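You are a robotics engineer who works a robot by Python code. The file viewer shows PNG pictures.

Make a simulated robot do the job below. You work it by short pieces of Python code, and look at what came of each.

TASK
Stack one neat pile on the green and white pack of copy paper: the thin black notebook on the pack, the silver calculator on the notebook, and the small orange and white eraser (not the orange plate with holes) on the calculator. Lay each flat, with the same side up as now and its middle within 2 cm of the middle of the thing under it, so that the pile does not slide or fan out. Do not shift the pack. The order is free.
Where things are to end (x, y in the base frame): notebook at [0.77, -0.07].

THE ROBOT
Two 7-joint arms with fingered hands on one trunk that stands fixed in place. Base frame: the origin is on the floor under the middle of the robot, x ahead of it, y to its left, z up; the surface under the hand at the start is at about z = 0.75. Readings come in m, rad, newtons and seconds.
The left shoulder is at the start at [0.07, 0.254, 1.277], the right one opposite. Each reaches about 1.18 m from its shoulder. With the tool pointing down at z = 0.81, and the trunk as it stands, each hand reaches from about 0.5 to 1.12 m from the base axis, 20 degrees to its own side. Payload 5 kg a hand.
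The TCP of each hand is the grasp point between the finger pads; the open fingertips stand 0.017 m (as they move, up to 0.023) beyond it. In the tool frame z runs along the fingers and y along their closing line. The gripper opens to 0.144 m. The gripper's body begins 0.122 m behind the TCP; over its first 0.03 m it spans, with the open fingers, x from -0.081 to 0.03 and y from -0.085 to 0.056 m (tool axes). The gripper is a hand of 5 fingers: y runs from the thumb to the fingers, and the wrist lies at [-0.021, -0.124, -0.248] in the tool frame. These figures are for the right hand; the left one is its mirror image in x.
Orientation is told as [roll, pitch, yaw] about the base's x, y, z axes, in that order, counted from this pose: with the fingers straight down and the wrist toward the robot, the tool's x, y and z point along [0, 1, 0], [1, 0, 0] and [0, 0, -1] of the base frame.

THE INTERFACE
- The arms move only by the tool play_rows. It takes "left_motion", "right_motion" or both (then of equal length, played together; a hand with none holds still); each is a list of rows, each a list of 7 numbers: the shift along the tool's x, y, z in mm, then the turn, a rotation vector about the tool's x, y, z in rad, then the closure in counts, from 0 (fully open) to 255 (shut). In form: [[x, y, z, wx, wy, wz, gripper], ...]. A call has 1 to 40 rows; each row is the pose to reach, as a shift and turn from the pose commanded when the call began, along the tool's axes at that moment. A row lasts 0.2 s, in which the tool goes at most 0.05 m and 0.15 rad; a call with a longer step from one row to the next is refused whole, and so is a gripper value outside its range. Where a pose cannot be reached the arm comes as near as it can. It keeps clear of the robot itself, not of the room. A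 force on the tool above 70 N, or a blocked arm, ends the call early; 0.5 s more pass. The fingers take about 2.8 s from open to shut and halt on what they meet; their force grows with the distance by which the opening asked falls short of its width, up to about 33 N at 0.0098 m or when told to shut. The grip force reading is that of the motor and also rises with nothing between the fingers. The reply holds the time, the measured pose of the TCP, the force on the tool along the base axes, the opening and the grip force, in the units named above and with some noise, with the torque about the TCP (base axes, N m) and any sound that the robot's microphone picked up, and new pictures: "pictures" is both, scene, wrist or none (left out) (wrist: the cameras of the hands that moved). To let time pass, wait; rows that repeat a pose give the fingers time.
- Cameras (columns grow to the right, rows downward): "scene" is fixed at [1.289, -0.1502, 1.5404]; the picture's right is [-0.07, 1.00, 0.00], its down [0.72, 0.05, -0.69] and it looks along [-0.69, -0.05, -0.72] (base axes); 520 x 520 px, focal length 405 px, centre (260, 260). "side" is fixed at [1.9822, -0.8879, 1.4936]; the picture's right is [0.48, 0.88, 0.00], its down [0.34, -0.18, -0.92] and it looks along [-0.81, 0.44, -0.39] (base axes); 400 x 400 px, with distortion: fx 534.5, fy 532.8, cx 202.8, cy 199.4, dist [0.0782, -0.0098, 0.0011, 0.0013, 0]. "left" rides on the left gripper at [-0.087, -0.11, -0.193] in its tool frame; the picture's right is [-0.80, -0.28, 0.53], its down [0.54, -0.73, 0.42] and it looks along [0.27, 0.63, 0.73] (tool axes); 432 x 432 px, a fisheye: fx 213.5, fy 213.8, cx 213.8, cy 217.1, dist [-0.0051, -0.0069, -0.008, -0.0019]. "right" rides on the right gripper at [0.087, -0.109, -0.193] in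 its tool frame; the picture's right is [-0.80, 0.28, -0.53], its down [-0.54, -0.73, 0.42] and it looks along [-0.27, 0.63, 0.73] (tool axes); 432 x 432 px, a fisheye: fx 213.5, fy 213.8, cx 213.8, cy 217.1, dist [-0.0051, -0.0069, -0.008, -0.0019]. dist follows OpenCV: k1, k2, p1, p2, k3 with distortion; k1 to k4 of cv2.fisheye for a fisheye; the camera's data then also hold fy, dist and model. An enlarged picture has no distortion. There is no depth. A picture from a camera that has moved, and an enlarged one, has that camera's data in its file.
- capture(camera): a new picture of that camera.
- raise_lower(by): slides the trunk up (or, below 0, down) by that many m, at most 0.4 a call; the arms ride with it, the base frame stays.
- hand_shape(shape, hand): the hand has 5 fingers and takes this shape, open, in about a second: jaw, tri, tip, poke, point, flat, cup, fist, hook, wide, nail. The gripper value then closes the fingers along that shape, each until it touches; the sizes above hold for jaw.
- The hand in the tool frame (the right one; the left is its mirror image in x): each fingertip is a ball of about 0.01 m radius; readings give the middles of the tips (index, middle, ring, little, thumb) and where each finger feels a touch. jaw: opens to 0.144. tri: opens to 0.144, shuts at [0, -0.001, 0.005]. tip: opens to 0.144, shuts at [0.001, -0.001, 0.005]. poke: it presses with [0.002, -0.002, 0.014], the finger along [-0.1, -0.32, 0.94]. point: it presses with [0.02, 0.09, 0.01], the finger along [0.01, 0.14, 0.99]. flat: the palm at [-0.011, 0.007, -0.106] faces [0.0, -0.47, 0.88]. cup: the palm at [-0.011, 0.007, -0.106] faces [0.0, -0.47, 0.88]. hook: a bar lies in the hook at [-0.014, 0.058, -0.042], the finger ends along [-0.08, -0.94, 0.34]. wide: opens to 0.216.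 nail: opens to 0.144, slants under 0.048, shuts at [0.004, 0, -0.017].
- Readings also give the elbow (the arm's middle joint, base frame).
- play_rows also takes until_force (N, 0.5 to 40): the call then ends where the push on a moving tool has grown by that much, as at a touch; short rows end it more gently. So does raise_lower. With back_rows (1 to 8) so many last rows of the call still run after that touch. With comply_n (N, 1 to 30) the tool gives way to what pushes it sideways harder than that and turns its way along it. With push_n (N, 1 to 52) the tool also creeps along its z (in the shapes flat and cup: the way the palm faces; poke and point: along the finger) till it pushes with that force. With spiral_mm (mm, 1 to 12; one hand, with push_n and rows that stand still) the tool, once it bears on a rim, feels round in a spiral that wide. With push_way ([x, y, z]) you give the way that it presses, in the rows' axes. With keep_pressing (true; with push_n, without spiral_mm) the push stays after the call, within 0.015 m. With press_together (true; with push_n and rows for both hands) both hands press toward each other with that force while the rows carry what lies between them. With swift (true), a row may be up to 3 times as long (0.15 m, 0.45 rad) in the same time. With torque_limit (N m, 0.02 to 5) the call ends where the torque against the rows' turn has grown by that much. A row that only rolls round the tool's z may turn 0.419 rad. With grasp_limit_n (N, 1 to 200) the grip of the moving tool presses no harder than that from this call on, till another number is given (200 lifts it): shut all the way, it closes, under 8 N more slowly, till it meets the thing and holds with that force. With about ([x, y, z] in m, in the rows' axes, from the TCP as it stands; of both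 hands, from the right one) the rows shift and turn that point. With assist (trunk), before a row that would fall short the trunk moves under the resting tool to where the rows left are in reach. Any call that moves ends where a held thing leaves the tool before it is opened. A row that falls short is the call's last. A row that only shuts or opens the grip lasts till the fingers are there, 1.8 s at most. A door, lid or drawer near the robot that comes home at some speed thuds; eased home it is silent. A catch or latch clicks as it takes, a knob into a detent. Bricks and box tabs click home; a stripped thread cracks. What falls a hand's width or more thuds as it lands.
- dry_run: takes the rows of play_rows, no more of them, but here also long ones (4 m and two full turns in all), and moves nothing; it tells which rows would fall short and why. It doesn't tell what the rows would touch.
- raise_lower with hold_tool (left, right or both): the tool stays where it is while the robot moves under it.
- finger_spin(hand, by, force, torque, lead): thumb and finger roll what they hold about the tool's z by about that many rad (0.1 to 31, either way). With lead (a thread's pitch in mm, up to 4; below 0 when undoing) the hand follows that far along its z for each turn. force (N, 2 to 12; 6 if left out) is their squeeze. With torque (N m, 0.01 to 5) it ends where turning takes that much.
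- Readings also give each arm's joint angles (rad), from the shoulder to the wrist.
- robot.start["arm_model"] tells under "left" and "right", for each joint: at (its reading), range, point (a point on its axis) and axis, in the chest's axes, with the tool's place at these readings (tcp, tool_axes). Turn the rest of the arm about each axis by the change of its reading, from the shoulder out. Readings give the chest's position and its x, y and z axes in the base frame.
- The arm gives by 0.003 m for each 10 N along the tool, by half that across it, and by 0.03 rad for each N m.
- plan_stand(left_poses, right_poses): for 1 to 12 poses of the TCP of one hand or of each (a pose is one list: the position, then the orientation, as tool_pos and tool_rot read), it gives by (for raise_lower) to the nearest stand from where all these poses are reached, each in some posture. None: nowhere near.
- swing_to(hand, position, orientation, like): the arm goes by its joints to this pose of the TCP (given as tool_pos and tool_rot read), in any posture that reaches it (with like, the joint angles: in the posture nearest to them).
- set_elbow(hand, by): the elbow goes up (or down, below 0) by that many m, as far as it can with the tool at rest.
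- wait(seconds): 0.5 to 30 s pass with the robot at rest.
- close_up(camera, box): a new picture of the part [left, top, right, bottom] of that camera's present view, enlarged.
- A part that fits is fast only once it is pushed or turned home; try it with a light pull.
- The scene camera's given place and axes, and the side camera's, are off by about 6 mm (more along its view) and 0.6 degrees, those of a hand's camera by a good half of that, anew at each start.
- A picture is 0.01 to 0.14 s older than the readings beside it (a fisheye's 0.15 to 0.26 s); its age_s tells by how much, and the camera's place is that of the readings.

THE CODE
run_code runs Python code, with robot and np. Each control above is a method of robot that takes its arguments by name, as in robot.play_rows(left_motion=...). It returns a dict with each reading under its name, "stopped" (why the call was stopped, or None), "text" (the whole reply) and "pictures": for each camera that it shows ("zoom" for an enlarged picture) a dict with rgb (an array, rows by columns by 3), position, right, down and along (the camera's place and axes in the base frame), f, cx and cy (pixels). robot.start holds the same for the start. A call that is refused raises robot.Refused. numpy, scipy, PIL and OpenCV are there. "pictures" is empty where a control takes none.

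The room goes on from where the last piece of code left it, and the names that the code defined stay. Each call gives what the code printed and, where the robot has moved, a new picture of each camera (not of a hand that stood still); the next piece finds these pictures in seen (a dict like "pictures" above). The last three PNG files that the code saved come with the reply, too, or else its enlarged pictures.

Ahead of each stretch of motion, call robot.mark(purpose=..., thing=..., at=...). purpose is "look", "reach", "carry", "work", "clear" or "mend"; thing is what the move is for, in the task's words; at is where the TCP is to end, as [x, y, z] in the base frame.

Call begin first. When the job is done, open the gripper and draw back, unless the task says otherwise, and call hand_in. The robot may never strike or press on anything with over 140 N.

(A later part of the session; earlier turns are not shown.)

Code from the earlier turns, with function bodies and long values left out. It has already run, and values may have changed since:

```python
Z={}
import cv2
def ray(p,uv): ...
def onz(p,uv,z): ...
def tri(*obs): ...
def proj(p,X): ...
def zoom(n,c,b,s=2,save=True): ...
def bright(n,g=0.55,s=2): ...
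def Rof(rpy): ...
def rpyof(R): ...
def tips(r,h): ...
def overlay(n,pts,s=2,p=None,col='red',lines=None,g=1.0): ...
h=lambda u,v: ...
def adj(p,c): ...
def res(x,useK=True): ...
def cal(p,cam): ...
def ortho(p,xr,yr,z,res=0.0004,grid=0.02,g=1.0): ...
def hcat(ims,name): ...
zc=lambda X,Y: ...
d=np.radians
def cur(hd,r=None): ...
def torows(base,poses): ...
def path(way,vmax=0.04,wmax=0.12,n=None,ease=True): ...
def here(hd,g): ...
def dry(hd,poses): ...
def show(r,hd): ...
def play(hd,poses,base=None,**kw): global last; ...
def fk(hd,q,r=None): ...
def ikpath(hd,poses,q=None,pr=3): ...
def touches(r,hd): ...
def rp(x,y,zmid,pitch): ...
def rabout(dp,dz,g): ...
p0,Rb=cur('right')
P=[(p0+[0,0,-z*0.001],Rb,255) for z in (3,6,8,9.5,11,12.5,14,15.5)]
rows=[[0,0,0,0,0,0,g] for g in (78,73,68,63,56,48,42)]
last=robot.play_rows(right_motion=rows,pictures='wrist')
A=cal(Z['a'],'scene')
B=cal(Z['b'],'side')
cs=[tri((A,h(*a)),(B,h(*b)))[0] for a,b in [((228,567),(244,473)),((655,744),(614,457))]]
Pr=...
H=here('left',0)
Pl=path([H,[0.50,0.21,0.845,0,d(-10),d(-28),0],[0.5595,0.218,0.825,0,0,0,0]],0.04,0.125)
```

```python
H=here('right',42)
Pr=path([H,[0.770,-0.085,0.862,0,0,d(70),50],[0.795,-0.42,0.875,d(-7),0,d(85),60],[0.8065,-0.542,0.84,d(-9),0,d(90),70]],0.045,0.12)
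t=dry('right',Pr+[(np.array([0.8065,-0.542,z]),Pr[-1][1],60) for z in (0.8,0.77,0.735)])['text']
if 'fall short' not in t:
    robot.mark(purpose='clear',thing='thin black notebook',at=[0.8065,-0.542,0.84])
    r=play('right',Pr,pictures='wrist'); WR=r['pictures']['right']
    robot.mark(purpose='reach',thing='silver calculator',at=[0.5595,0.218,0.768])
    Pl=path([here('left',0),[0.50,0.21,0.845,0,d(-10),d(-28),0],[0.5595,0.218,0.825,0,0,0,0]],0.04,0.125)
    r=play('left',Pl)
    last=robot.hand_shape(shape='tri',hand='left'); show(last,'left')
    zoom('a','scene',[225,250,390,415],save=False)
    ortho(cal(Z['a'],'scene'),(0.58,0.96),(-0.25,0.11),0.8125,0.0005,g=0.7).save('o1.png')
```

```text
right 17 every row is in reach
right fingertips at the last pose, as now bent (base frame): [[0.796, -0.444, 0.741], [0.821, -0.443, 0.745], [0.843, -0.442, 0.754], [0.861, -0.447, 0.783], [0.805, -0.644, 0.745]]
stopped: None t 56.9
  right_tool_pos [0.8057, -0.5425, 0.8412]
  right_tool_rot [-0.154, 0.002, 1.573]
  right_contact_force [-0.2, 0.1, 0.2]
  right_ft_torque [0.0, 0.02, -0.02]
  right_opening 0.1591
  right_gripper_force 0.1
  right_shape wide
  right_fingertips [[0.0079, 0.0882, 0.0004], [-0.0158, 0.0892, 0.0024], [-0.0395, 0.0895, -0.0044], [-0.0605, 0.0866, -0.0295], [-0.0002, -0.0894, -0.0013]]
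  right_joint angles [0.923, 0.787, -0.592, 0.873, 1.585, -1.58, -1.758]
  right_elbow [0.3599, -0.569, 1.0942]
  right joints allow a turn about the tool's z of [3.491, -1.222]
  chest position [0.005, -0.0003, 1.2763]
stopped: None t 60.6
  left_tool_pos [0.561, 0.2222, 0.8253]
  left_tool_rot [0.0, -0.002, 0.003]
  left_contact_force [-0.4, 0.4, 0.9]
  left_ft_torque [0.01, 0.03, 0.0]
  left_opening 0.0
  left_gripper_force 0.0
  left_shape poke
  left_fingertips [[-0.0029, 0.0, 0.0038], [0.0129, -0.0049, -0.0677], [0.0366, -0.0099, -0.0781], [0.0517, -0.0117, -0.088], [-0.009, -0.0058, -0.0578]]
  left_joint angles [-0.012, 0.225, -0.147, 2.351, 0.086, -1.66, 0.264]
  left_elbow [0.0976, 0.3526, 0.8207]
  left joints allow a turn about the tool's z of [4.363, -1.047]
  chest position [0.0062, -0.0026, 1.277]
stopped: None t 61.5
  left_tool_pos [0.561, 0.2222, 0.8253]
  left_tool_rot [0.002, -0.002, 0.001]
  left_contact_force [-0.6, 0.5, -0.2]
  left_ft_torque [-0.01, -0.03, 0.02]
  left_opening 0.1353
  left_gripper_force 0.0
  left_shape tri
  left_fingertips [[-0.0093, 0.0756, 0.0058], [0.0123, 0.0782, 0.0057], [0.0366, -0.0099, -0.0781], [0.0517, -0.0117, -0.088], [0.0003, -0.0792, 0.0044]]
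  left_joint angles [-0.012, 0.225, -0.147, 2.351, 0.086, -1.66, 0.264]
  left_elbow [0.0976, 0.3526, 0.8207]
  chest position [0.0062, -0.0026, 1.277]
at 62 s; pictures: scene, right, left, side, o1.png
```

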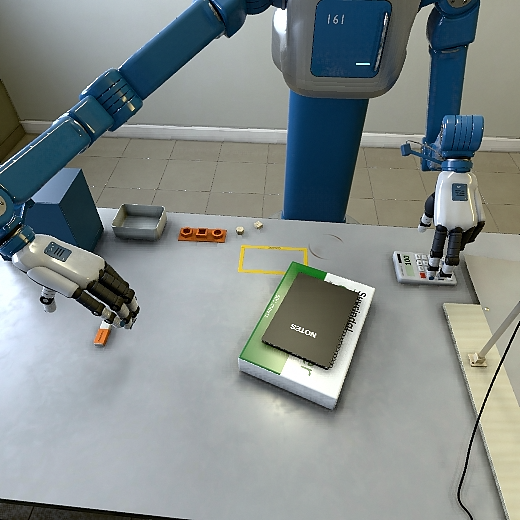

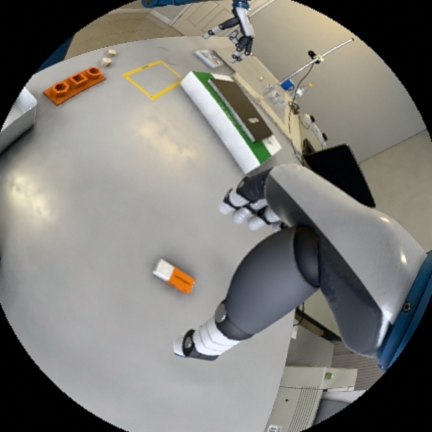

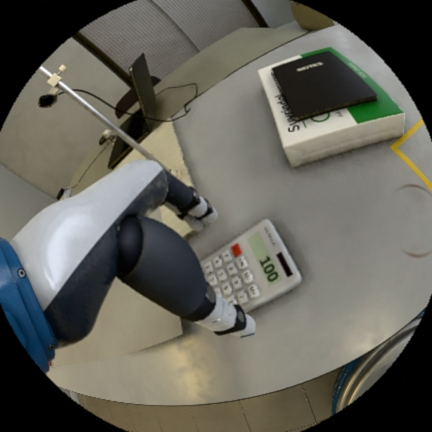

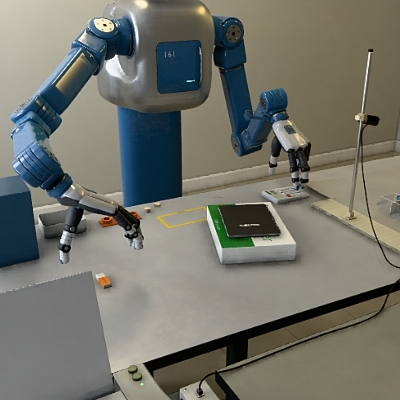

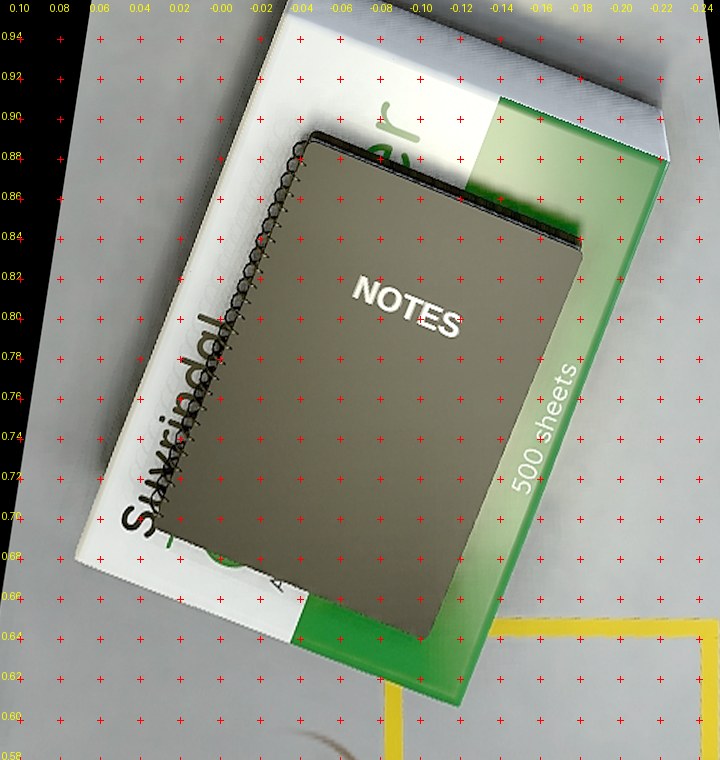

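```python
L=seen['left']
hcat([ortho(cal(L,'left'),(0.48,0.64),(0.13,0.33),zc,0.0003),ortho(L,(0.48,0.64),(0.13,0.33),zc,0.0003)],'o1.png')
bright('calc_s',0.7,3)
r=robot.close_up(camera='side',box=[256,172,316,212]);Z['c']=r['pictures']['zoom'];bright('c',0.7,3)
```

```text
at 62 s; pictures: o1.png, calc_s.png, c.png
```

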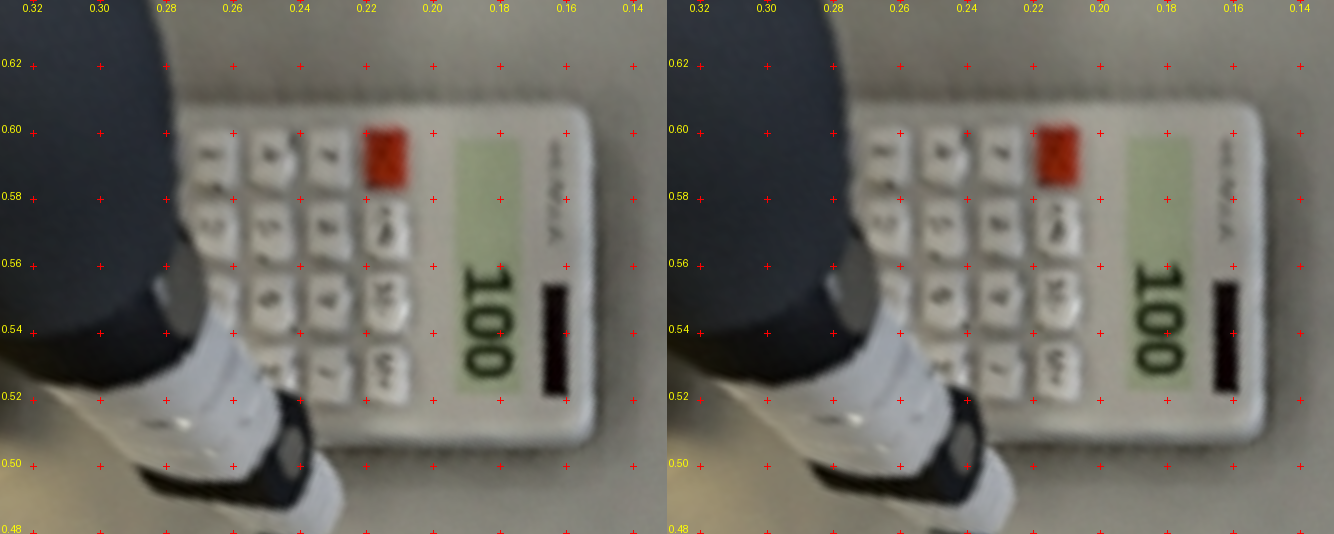

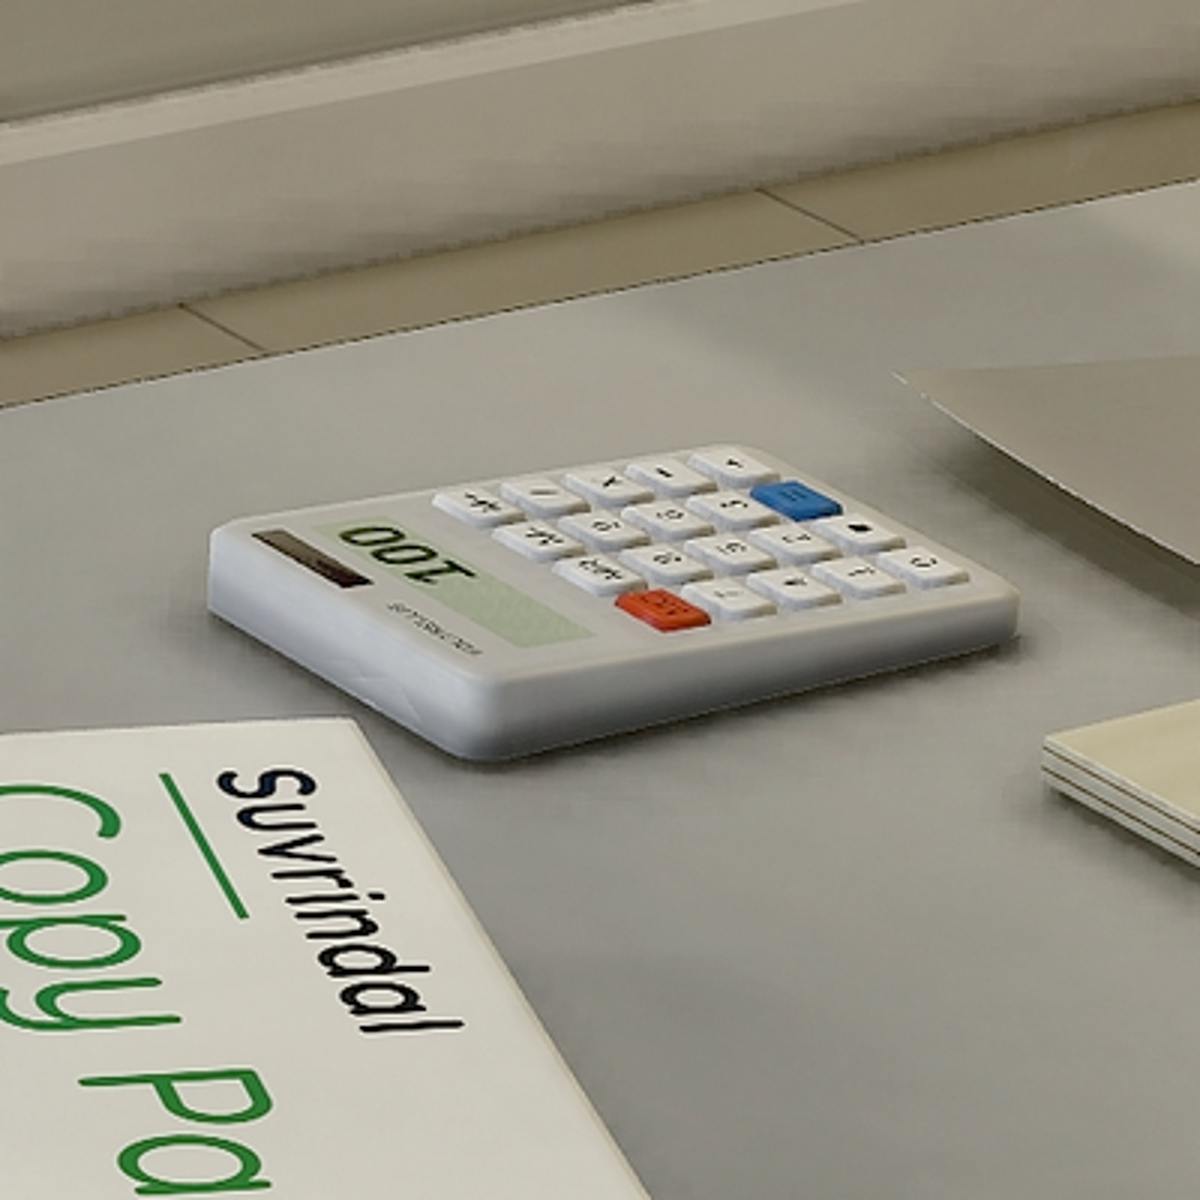

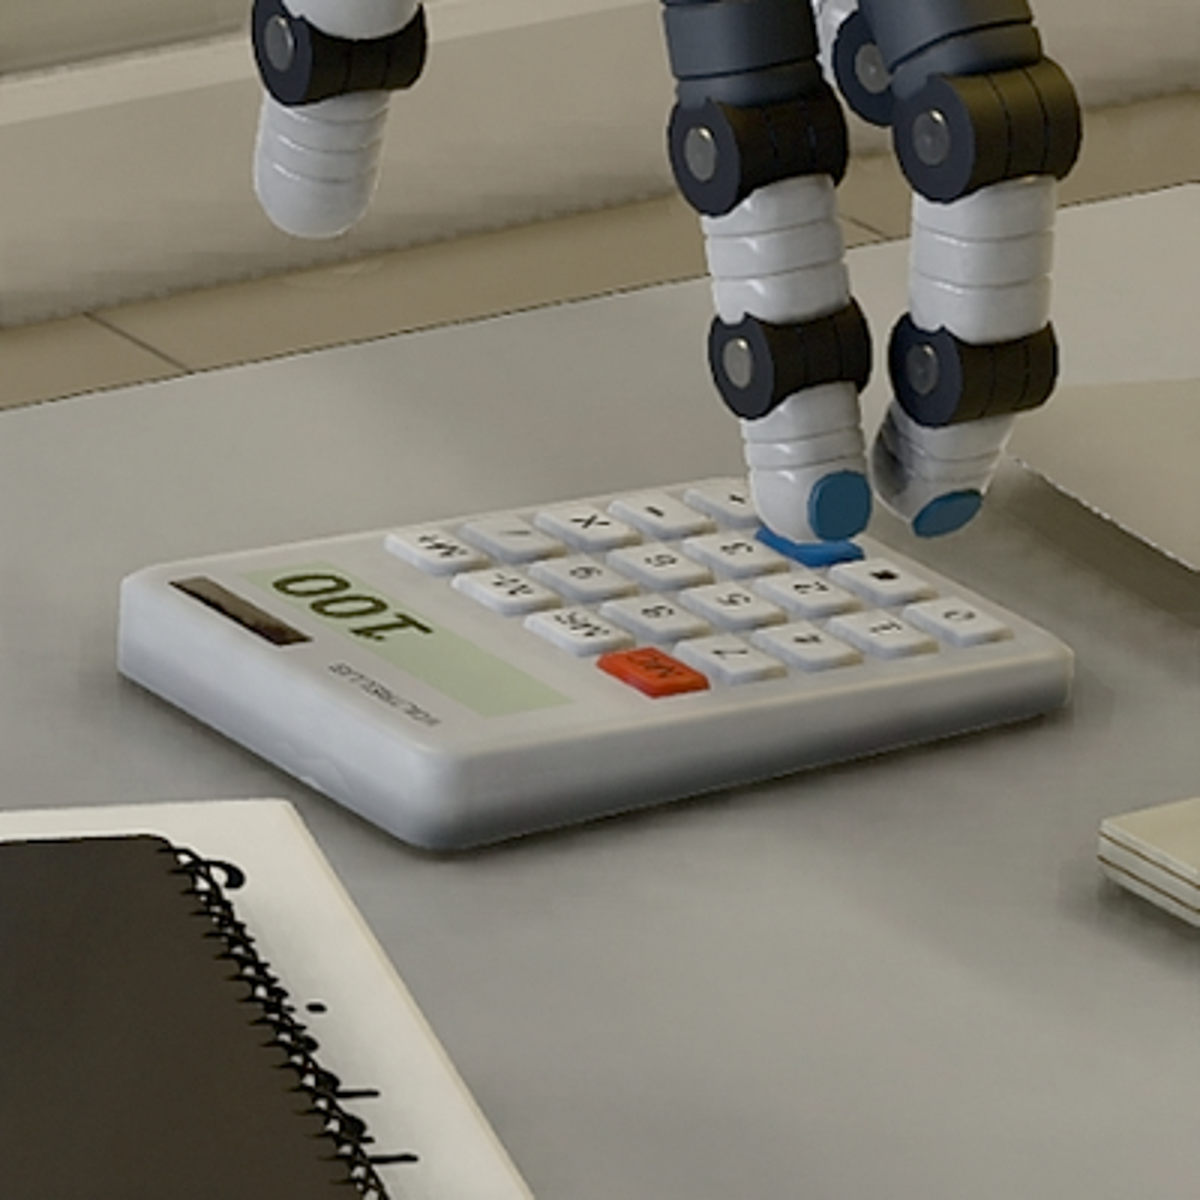

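```python
Rg=Rof([0,-0.012,0])
p0,Rb=cur('left')
zs=list(np.arange(0.820,0.777,-0.005))+[0.776,0.773,0.771,0.769,0.767,0.765,0.763]
P=[]
for i,z in enumerate(zs):
    a=min(1,(i+1)/4)
    P.append((np.r_[p0[:2]+(np.array([0.5597,0.217])-p0[:2])*a,z],Rg,53))
r=play('left',P,until_force=2.5,pictures='wrist')
print(tips(last,'left'));print(touches(last,'left'))
zoom('c','side',[252,160,318,226]);bright('c',0.7)
```

```text
stopped: stopped in row 16 (left hand): the force on the tool changed by as much as was asked; the commanded pose now lies on the row's line, as far along as the tool got t 65.4
  left_tool_pos [0.5585, 0.2153, 0.767]
  left_tool_rot [-0.007, -0.008, 0.002]
  left_contact_force [-0.5, 0.2, -0.2]
  left_ft_torque [-0.01, -0.06, 0.01]
  left_opening 0.1153
  left_gripper_force 0.1
  left_shape tri
  left_fingertips [[-0.0117, 0.0659, 0.0059], [0.0121, 0.0673, 0.0061], [0.0354, -0.0099, -0.0787], [0.0516, -0.0114, -0.0867], [-0.0005, -0.068, 0.0048]]
  left_joint angles [-0.101, 0.222, -0.162, 2.276, 0.051, -1.491, 0.272]
  left_elbow [0.061, 0.3508, 0.8177]
  left joints allow a turn about the tool's z of [4.363, -0.873]
  chest position [0.006, -0.0027, 1.2769]
[[0.6245 0.2037 0.7617]
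 [0.6258 0.2275 0.7614]
 [0.5479 0.2512 0.8454]
 [0.5463 0.2675 0.8532]
 [0.4905 0.2146 0.7617]]
[]
at 65 s; pictures: scene, left, side, c.png
```

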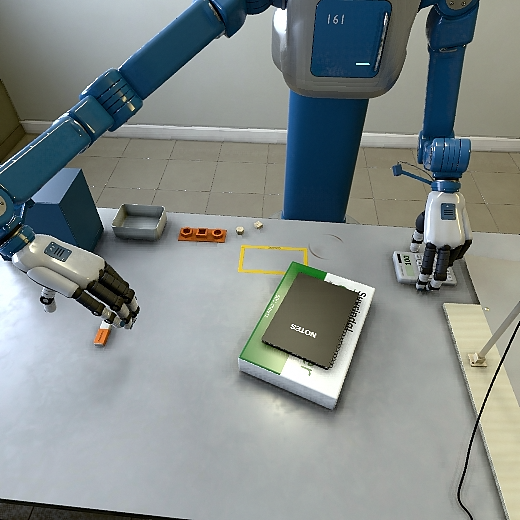

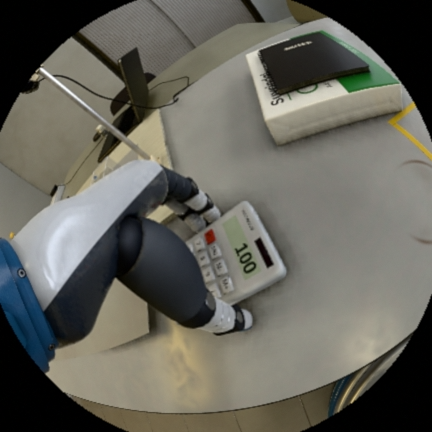

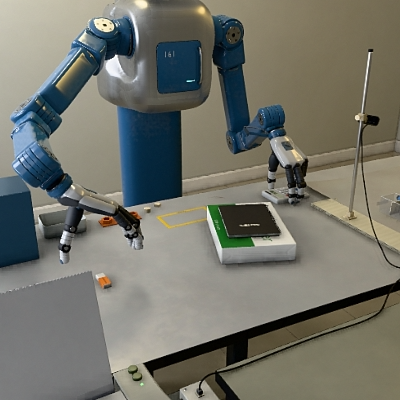

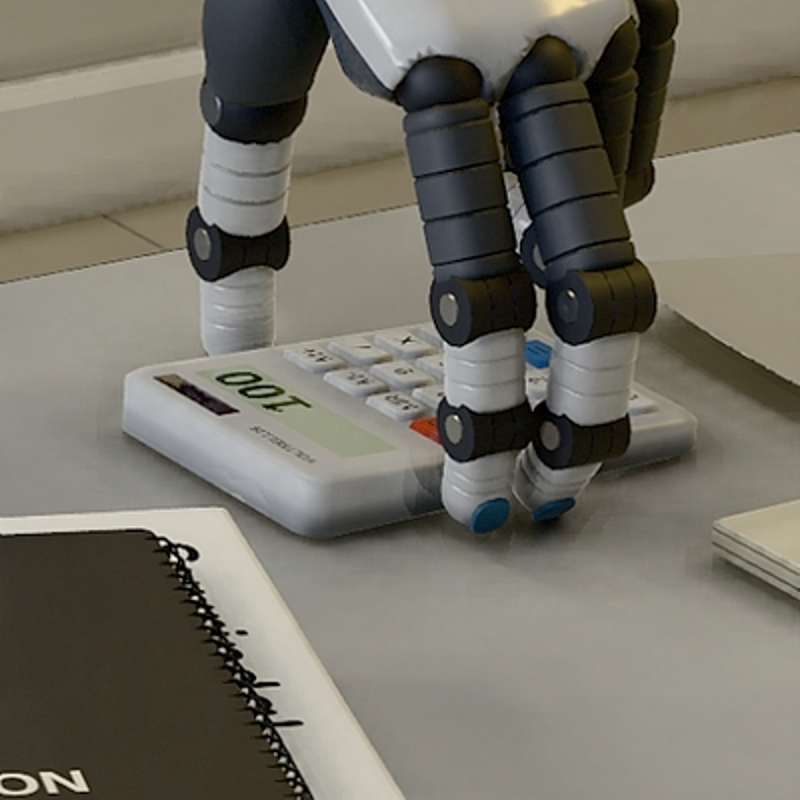

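```python
p0,Rb=cur('left');R1=Rof([-0.007,-0.013,0.002]);p1=p0+[0.001,0.0012,-0.0008]
P=[(p1,R1,70),(p1,R1,88),(p1,R1,255),(p1,R1,255)]
r=play('left',P,grasp_limit_n=12)
print(tips(last,'left'));print(touches(last,'left'))
zoom('c','side',[252,160,318,226]);bright('c',0.7)
```

```text
stopped: None t 67.4
  left_tool_pos [0.5603, 0.2174, 0.7672]
  left_tool_rot [-0.005, -0.011, 0.002]
  left_contact_force [-0.2, -0.5, 1.9]
  left_mean force [-1.01, -0.28, 2.46]
  left_ft_torque [-0.01, 0.23, -0.02]
  left_opening 0.0943
  left_gripper_force 12.0
  left_shape tri
  left_fingertips [[-0.0128, 0.0557, 0.0048], [0.0124, 0.0553, 0.006], [0.0351, -0.0096, -0.0906], [0.0515, -0.0089, -0.0984], [0.0004, -0.06, 0.0031]]
  left_touch [[-0.013, 0.048, 0.0054], [0.0125, 0.0478, 0.0049], None, None, [-0.0016, -0.0555, 0.0073]]
  left_joint angles [-0.099, 0.223, -0.161, 2.274, 0.052, -1.489, 0.272]
  left_elbow [0.0576, 0.3512, 0.8145]
  left joints allow a turn about the tool's z of [4.363, -0.873]
  chest position [0.0058, -0.0027, 1.277]
[[0.6161 0.2047 0.7631]
 [0.6156 0.2299 0.7617]
 [0.5496 0.2529 0.8575]
 [0.5502 0.2694 0.8652]
 [0.5003 0.2177 0.7634]]
[array([0.6084, 0.2045, 0.7624]), array([0.6081, 0.23  , 0.7628]), None, None, array([0.5049, 0.2157, 0.7593])]
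at 67 s; pictures: scene, left, side, c.png
```

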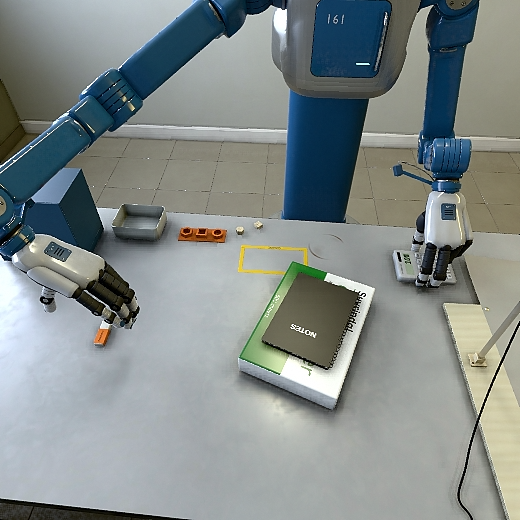

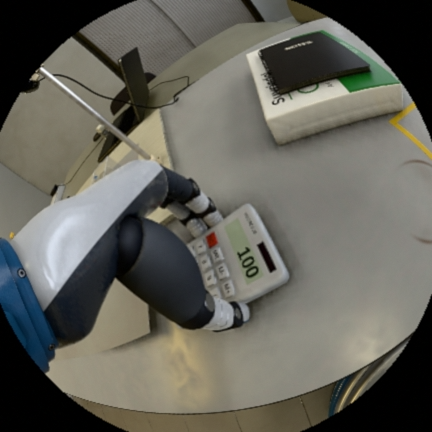

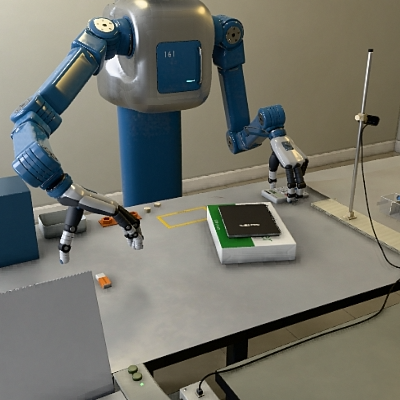

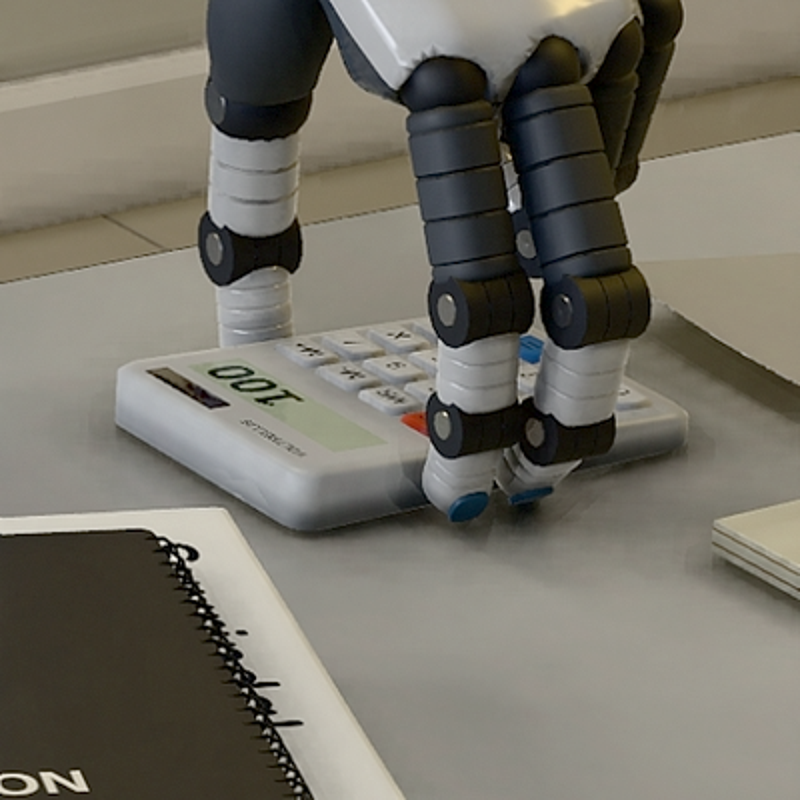

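```python
L0=seen['left']
robot.mark(purpose='carry',thing='silver calculator',at=[0.768,-0.075,0.829])
rows=[[0,0,-z,0,0,0,255] for z in (1.5,4,7,10,12,13)]
last=robot.play_rows(left_motion=rows,pictures='wrist'); show(last,'left')
L1=last['pictures']['left']
print(tips(last,'left'));print(touches(last,'left'))
def flow(a,b,pts,w=11):
    ga=cv2.cvtColor(a['rgb'],cv2.COLOR_RGB2GRAY).astype(np.float32);gb=cv2.cvtColor(b['rgb'],cv2.COLOR_RGB2GRAY).astype(np.float32)
    out=[]
    for u,v in pts:
        T=cv2.resize(ga[v-w:v+w,u-w:u+w],None,fx=8,fy=8,interpolation=cv2.INTER_CUBIC);I=cv2.resize(gb[v-w-8:v+w+8,u-w-8:u+w+8],None,fx=8,fy=8,interpolation=cv2.INTER_CUBIC)
        m=cv2.matchTemplate(I,T,cv2.TM_CCOEFF_NORMED);_,c,_,l=cv2.minMaxLoc(m);out.append((l[0]/8-8,l[1]/8-8,round(c,2)))
    return out
print(flow(L0,L1,[(247,262),(264,254),(214,243),(224,280),(238,314),(205,208)]))
zoom('c','side',[252,160,318,226]);bright('c',0.7)
```

```text
stopped: None t 68.8
  left_tool_pos [0.5588, 0.2181, 0.7782]
  left_tool_rot [-0.006, -0.018, 0.002]
  left_contact_force [-0.3, 0.3, -0.8]
  left_ft_torque [-0.02, 0.0, -0.03]
  left_opening 0.0939
  left_gripper_force 11.9
  left_shape tri
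  left_fingertips [[-0.0128, 0.0557, 0.0048], [0.0119, 0.056, 0.0062], [0.0355, -0.0069, -0.0929], [0.0535, -0.0074, -0.0997], [0.0004, -0.06, 0.0031]]
  left_touch [[-0.0129, 0.0477, 0.0051], [0.0125, 0.0482, 0.0069], None, None, [-0.0008, -0.0513, 0.0039]]
  left_joint angles [-0.091, 0.225, -0.159, 2.297, 0.056, -1.511, 0.271]
  left_elbow [0.0644, 0.3514, 0.8155]
  left joints allow a turn about the tool's z of [4.363, -0.873]
  chest position [0.0061, -0.0026, 1.277]
[[0.6146 0.2054 0.7745]
 [0.6149 0.2301 0.7729]
 [0.5502 0.2541 0.8707]
 [0.5495 0.2722 0.8774]
 [0.4989 0.2184 0.774 ]]
[array([0.6066, 0.2053, 0.774 ]), array([0.6071, 0.2307, 0.7721]), None, None, array([0.5076, 0.2172, 0.7734])]
[(-0.25, -0.25, 0.99), (-0.25, -0.25, 1.0), (0.125, 0.0, 0.99), (0.25, 0.0, 0.97), (0.25, -0.125, 0.99), (0.125, 0.0, 1.0)]
at 69 s; pictures: scene, left, side, c.png
```

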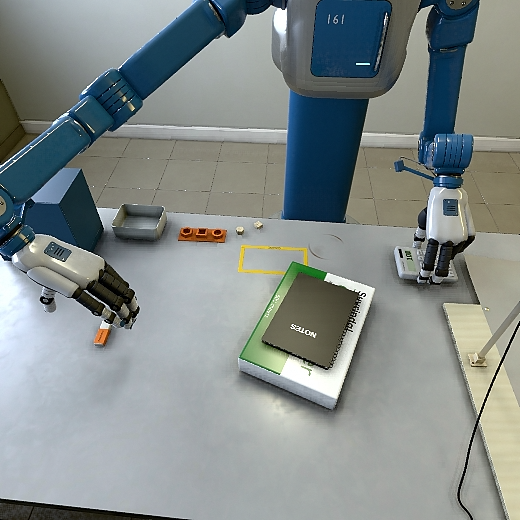

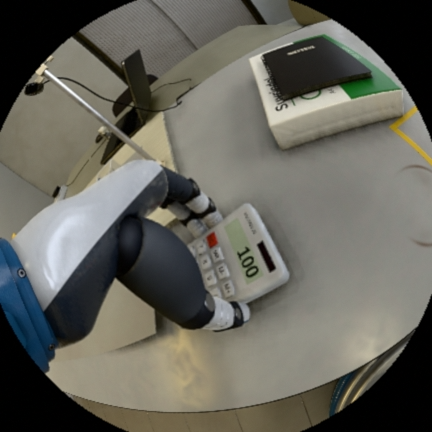

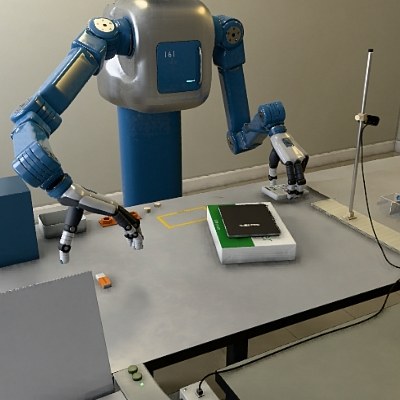

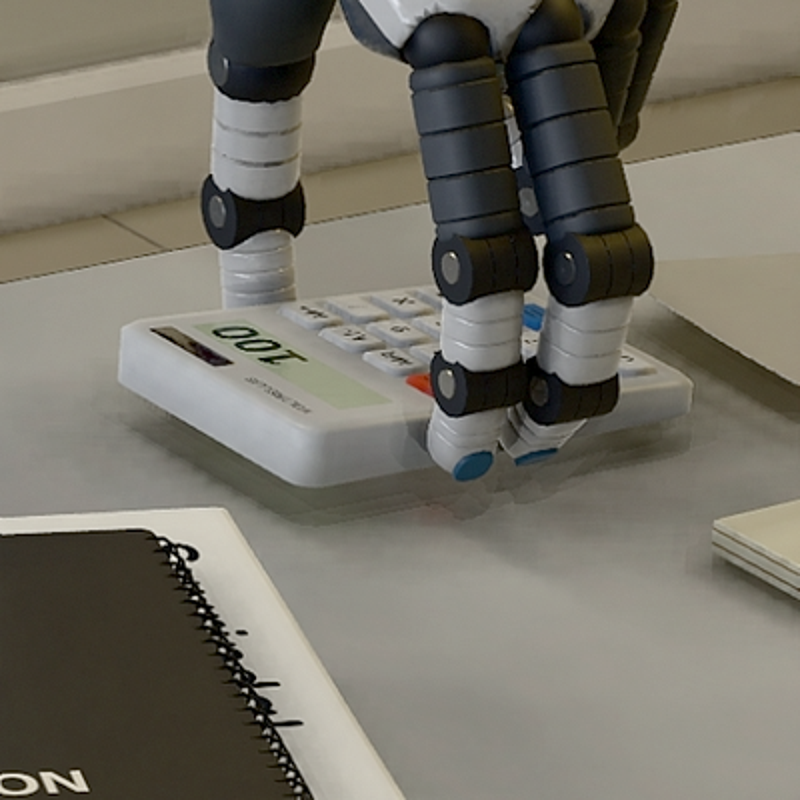

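```python
H=here('left',255)
P=path([H,[0.566,0.205,0.786,-0.005,-0.012,d(-14),255],[0.585,0.175,0.800,-0.005,-0.011,d(-40),255]],vmax=0.03,wmax=0.115)
r=play('left',P,pictures='wrist');L2=r['pictures']['left']
print(len(P),tips(last,'left'));print(touches(last,'left'))
print(flow(L1,L2,[(247,262),(264,254),(214,243),(224,280),(238,314),(205,208)]))
zoom('c','side',[245,160,311,226]);bright('c',0.7)
```

```text
stopped: None t 71.1
  left_tool_pos [0.5846, 0.173, 0.8011]
  left_tool_rot [-0.004, -0.005, -0.699]
  left_contact_force [-0.3, -0.5, -1.9]
  left_ft_torque [-0.01, 0.02, 0.03]
  left_opening 0.0939
  left_gripper_force 12.4
  left_shape tri
  left_fingertips [[-0.0128, 0.0557, 0.0048], [0.0119, 0.056, 0.0062], [0.0355, -0.0069, -0.0929], [0.0535, -0.0074, -0.0997], [0.0004, -0.06, 0.0031]]
  left_touch [[-0.0132, 0.0478, 0.0052], [0.0125, 0.0473, 0.0068], None, None, [-0.0014, -0.052, 0.0042]]
  left_joint angles [0.106, 0.412, -0.22, 2.169, 0.641, -1.482, -0.187]
  left_elbow [0.148, 0.4371, 0.8521]
  left joints allow a turn about the tool's z of [3.665, -1.571]
  chest position [0.0067, -0.0023, 1.277]
9 [[0.619  0.1273 0.7966]
 [0.6351 0.146  0.7951]
 [0.602  0.2052 0.8938]
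 [0.6132 0.2193 0.9005]
 [0.5389 0.2119 0.7977]]
[array([0.6127, 0.1321, 0.7962]), array([0.6289, 0.1521, 0.7945]), None, None, array([0.5439, 0.2054, 0.7966])]
[(0.0, 0.0, 0.99), (0.0, 0.0, 1.0), (0.0, -0.25, 0.95), (-0.125, -0.125, 0.83), (-0.125, -0.5, 0.96), (0.125, 0.0, 0.97)]
at 71 s; pictures: scene, left, side, c.png
```

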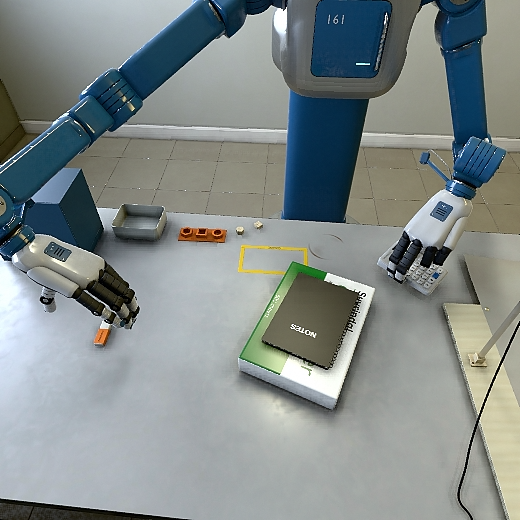

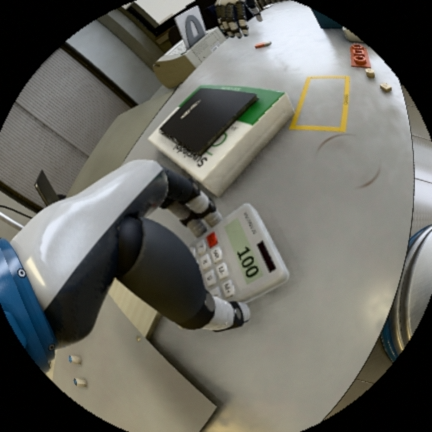

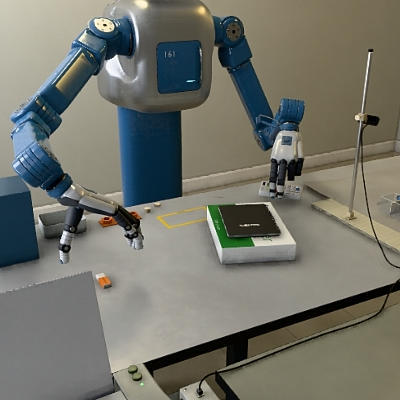

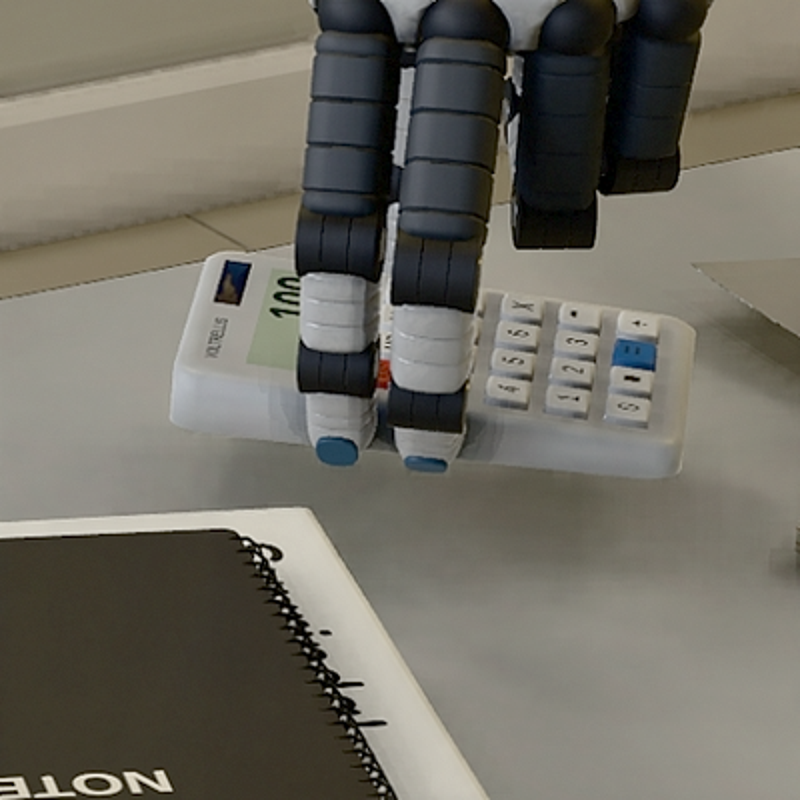

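```python
H=here('left',255)
P=path([H,[0.602,0.152,0.842,-0.005,-0.011,d(-50),255],[0.64,0.10,0.853,-0.005,-0.011,d(-66),255],[0.742,-0.047,0.852,-0.005,-0.011,d(-106),255],[0.760,-0.0726,0.840,-0.005,-0.011,d(-111.7),255]],vmax=0.032,wmax=0.115)
t=dry('left',P+[(P[-1][0]-[0,0,0.015],P[-1][1],255)])['text']
if 'fall short' not in t:
    r=play('left',P,pictures='wrist');L3=r['pictures']['left']
    print(tips(last,'left'));print(touches(last,'left'))
    print(flow(L2,L3,[(247,262),(264,254),(214,243),(224,280),(238,314),(205,208)]))
    zoom('a','scene',[235,240,385,390]);
    zoom('b','side',[200,165,300,265]);
```

```text
left 15 every row is in reach
left fingertips at the last pose, as now bent (base frame): [[0.727, -0.12, 0.822], [0.751, -0.129, 0.821], [0.796, -0.079, 0.919], [0.813, -0.085, 0.926], [0.783, -0.017, 0.821]]
stopped: None t 74.3
  left_tool_pos [0.7586, -0.0728, 0.8413]
  left_tool_rot [-0.007, -0.012, -1.952]
  left_contact_force [-0.3, 0.2, -1.3]
  left_ft_torque [-0.01, 0.0, 0.05]
  left_opening 0.0934
  left_gripper_force 12.0
  left_shape tri
  left_fingertips [[-0.0118, 0.0555, 0.0053], [0.0134, 0.0554, 0.0054], [0.0355, -0.0069, -0.0929], [0.0535, -0.0074, -0.0997], [-0.0013, -0.0595, 0.004]]
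  left_touch [[-0.0118, 0.0488, 0.0053], [0.0137, 0.0482, 0.0067], None, None, [-0.0014, -0.0521, 0.0047]]
  left_joint angles [0.927, 0.08, -0.728, 1.112, 1.264, -1.627, -1.241]
  left_elbow [0.4568, 0.2681, 1.016]
  left joints allow a turn about the tool's z of [1.222, -2.793]
  chest position [0.009, -0.0036, 1.276]
[[ 0.7269 -0.12    0.8367]
 [ 0.7504 -0.1293  0.8365]
 [ 0.7951 -0.0788  0.9339]
 [ 0.8121 -0.085   0.9405]
 [ 0.7795 -0.0171  0.8366]]
[array([ 0.7294, -0.1137,  0.8367]), array([ 0.7533, -0.1227,  0.8351]), None, None, array([ 0.7766, -0.024 ,  0.836 ])]
[(-0.25, -0.125, 0.99), (-0.125, 0.0, 0.99), (-0.125, 0.0, 0.95), (-0.25, -0.125, 0.89), (0.125, 0.0, 0.9), (-1.375, 0.75, 0.79)]
at 74 s; pictures: scene, left, side, a.png, b.png
```

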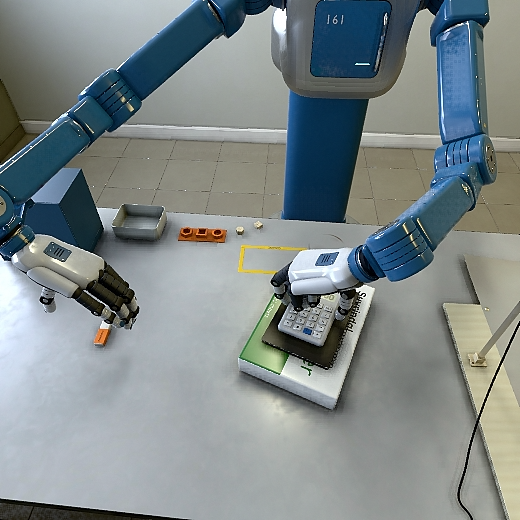

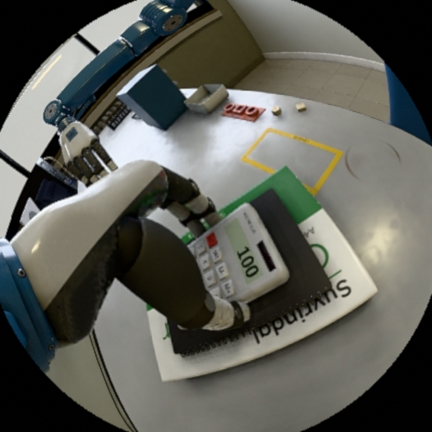

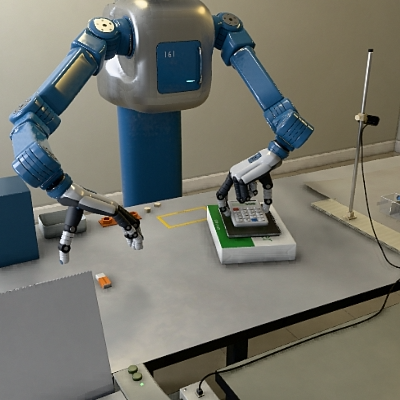

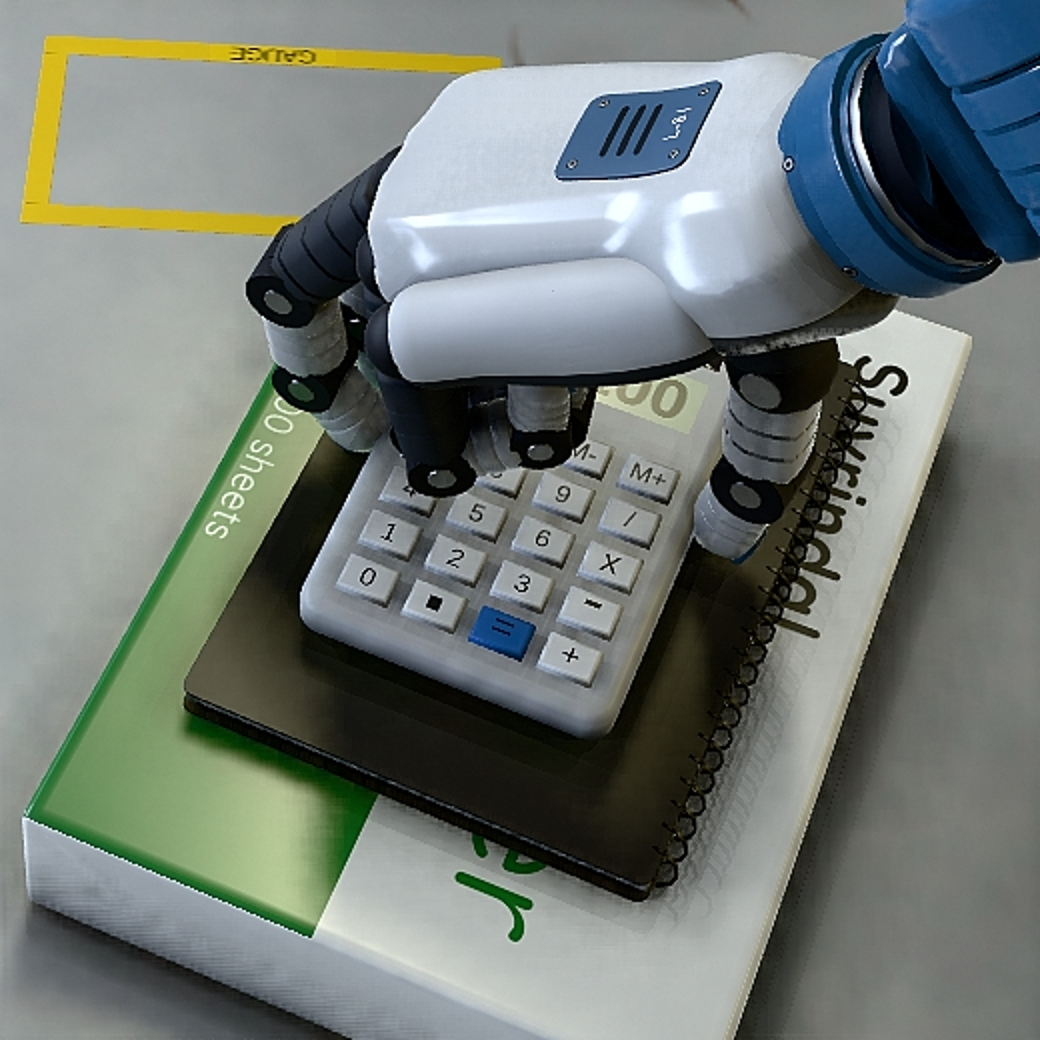

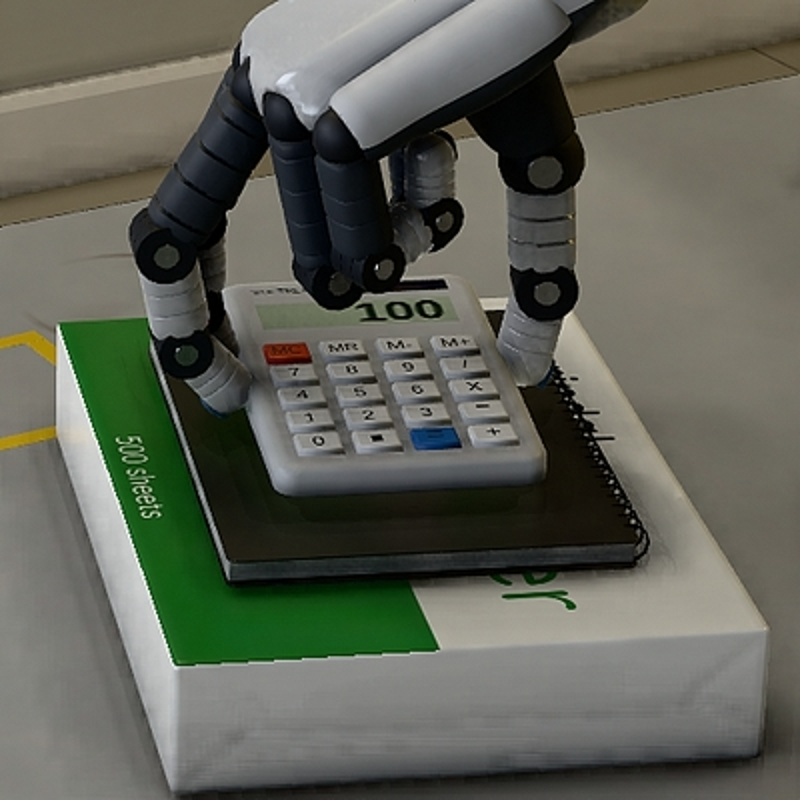

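```python
A=cal(Z['a'],'scene');B=cal(Z['b'],'side')
k0,kp,mp=[tri((A,h(*a)),(B,h(*b)))[0] for a,b in [((367,577),(318,441)),((569,657),(492,432)),((648,477),(455,343))]]
cc=(k0+kp)/2+(mp-kp)*0.0562/0.0675
print(k0,kp,mp,'centre',cc,'ang',np.degrees(np.arctan2(*(kp-mp)[[1,0]])))
dxy=np.array([0.766,-0.073])-cc[:2];print(dxy)
p0,Rb=cur('left')
P=[(p0+np.r_[dxy*min(1,(i+1)/2),-z*0.001],Rb,255) for i,z in enumerate((3,6,8,9.5,11,12.5,14,15.5))]
r=play('left',P,until_force=2.0)
print(tips(last,'left'));print(touches(last,'left'))
```

```text
[ 0.8062 -0.1275  0.8362] [ 0.8301 -0.0679  0.836 ] [ 0.7676 -0.0425  0.8418] centre [ 0.7661 -0.0765  0.841 ] ang -22.180969108492963
[-0.0001  0.0035]
stopped: stopped in row 6 (left hand): the force on the tool changed by as much as was asked; the commanded pose now lies on the row's line, as far along as the tool got t 75.9
  left_tool_pos [0.7605, -0.0693, 0.8325]
  left_tool_rot [-0.003, -0.012, -1.951]
  left_contact_force [-0.4, 1.1, -0.6]
  left_ft_torque [-0.03, 0.01, -0.02]
  left_opening 0.0934
  left_gripper_force 11.9
  left_shape tri
  left_fingertips [[-0.0118, 0.0555, 0.0053], [0.0134, 0.0554, 0.0054], [0.0355, -0.0069, -0.0929], [0.0535, -0.0074, -0.0997], [-0.0013, -0.0595, 0.004]]
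  left_touch [[-0.0119, 0.0475, 0.0049], [0.0124, 0.0479, 0.0062], None, None, [-0.0012, -0.052, 0.0043]]
  left_joint angles [0.92, 0.084, -0.728, 1.107, 1.26, -1.616, -1.255]
  left_elbow [0.4599, 0.2684, 1.0123]
  left joints allow a turn about the tool's z of [1.047, -2.793]
  chest position [0.0089, -0.0034, 1.276]
[[ 0.7289 -0.1165  0.8279]
 [ 0.7523 -0.1258  0.8277]
 [ 0.7967 -0.0751  0.9252]
 [ 0.8136 -0.0813  0.9319]
 [ 0.7813 -0.0136  0.8278]]
[array([ 0.7318, -0.109 ,  0.8282]), array([ 0.7542, -0.1184,  0.8268]), None, None, array([ 0.7787, -0.0206,  0.8276])]
at 76 s; pictures: scene, left, side
```

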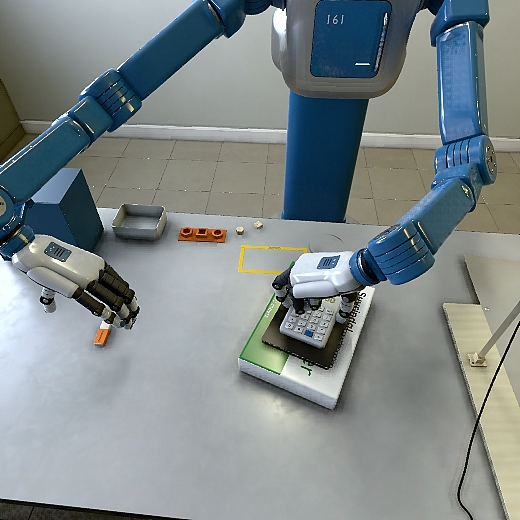

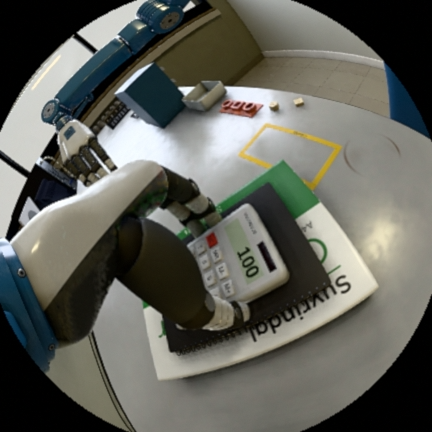

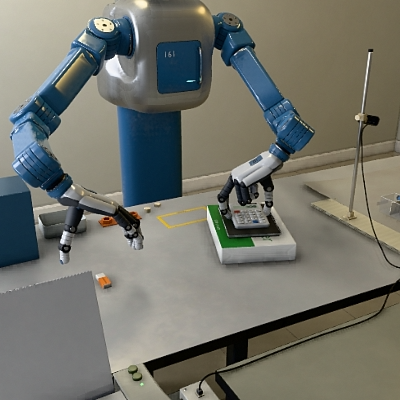

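```python
robot.mark(purpose='clear',thing='silver calculator',at=[0.63,0.16,0.90])
p0,Rb=cur('left');rp_=list(last['left_tool_rot'])
P=[(p0+[0,0,-0.0008],Rb,100),(p0+[0,0,-0.0008],Rb,84),(p0+[0,0,0],Rb,70),(p0+[0,0,0.001],Rb,55),(p0+[0,0,0.002],Rb,45)]
P+=path([list(p0+[0,0,0.002])+rp_+[45],[0.757,-0.064,0.875,0,0,d(-111),40],[0.72,0.0,0.90,0,0,d(-98),20],[0.63,0.16,0.90,0,0,d(-62),0]],vmax=0.042,wmax=0.125)
t=dry('left',P)['text']
if 'fall short' not in t:
    r=play('left',P,pictures='wrist')
    zoom('a','scene',[250,255,380,385]);
    zoom('b','side',[205,175,295,265]);
    ortho(cal(Z['a'],'scene'),(0.62,0.92),(-0.21,0.06),0.831,0.0004,g=0.7).save('o1.png')
```

```text
left 16 every row is in reach
left fingertips at the last pose, as now bent (base frame): [[0.646, 0.105, 0.894], [0.668, 0.117, 0.893], [0.658, 0.182, 0.992], [0.673, 0.192, 0.999], [0.601, 0.213, 0.895]]
stopped: None t 80.6
  left_tool_pos [0.6297, 0.1608, 0.9]
  left_tool_rot [-0.002, -0.006, -1.079]
  left_contact_force [1.0, 0.7, 0.6]
  left_ft_torque [0.0, 0.01, 0.03]
  left_opening 0.1416
  left_gripper_force 0.0
  left_shape tri
  left_fingertips [[-0.0131, 0.0813, 0.005], [0.0116, 0.0824, 0.0056], [0.0352, -0.0104, -0.0787], [0.051, -0.0107, -0.088], [0.0002, -0.0838, 0.0027]]
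  left_joint angles [0.524, 0.688, -0.506, 2.049, 1.133, -1.419, -0.271]
  left_elbow [0.2815, 0.5355, 0.9702]
  left joints allow a turn about the tool's z of [3.142, -1.396]
  chest position [0.0069, -0.0013, 1.2762]
at 81 s; pictures: scene, left, side, a.png, b.png, o1.png
```

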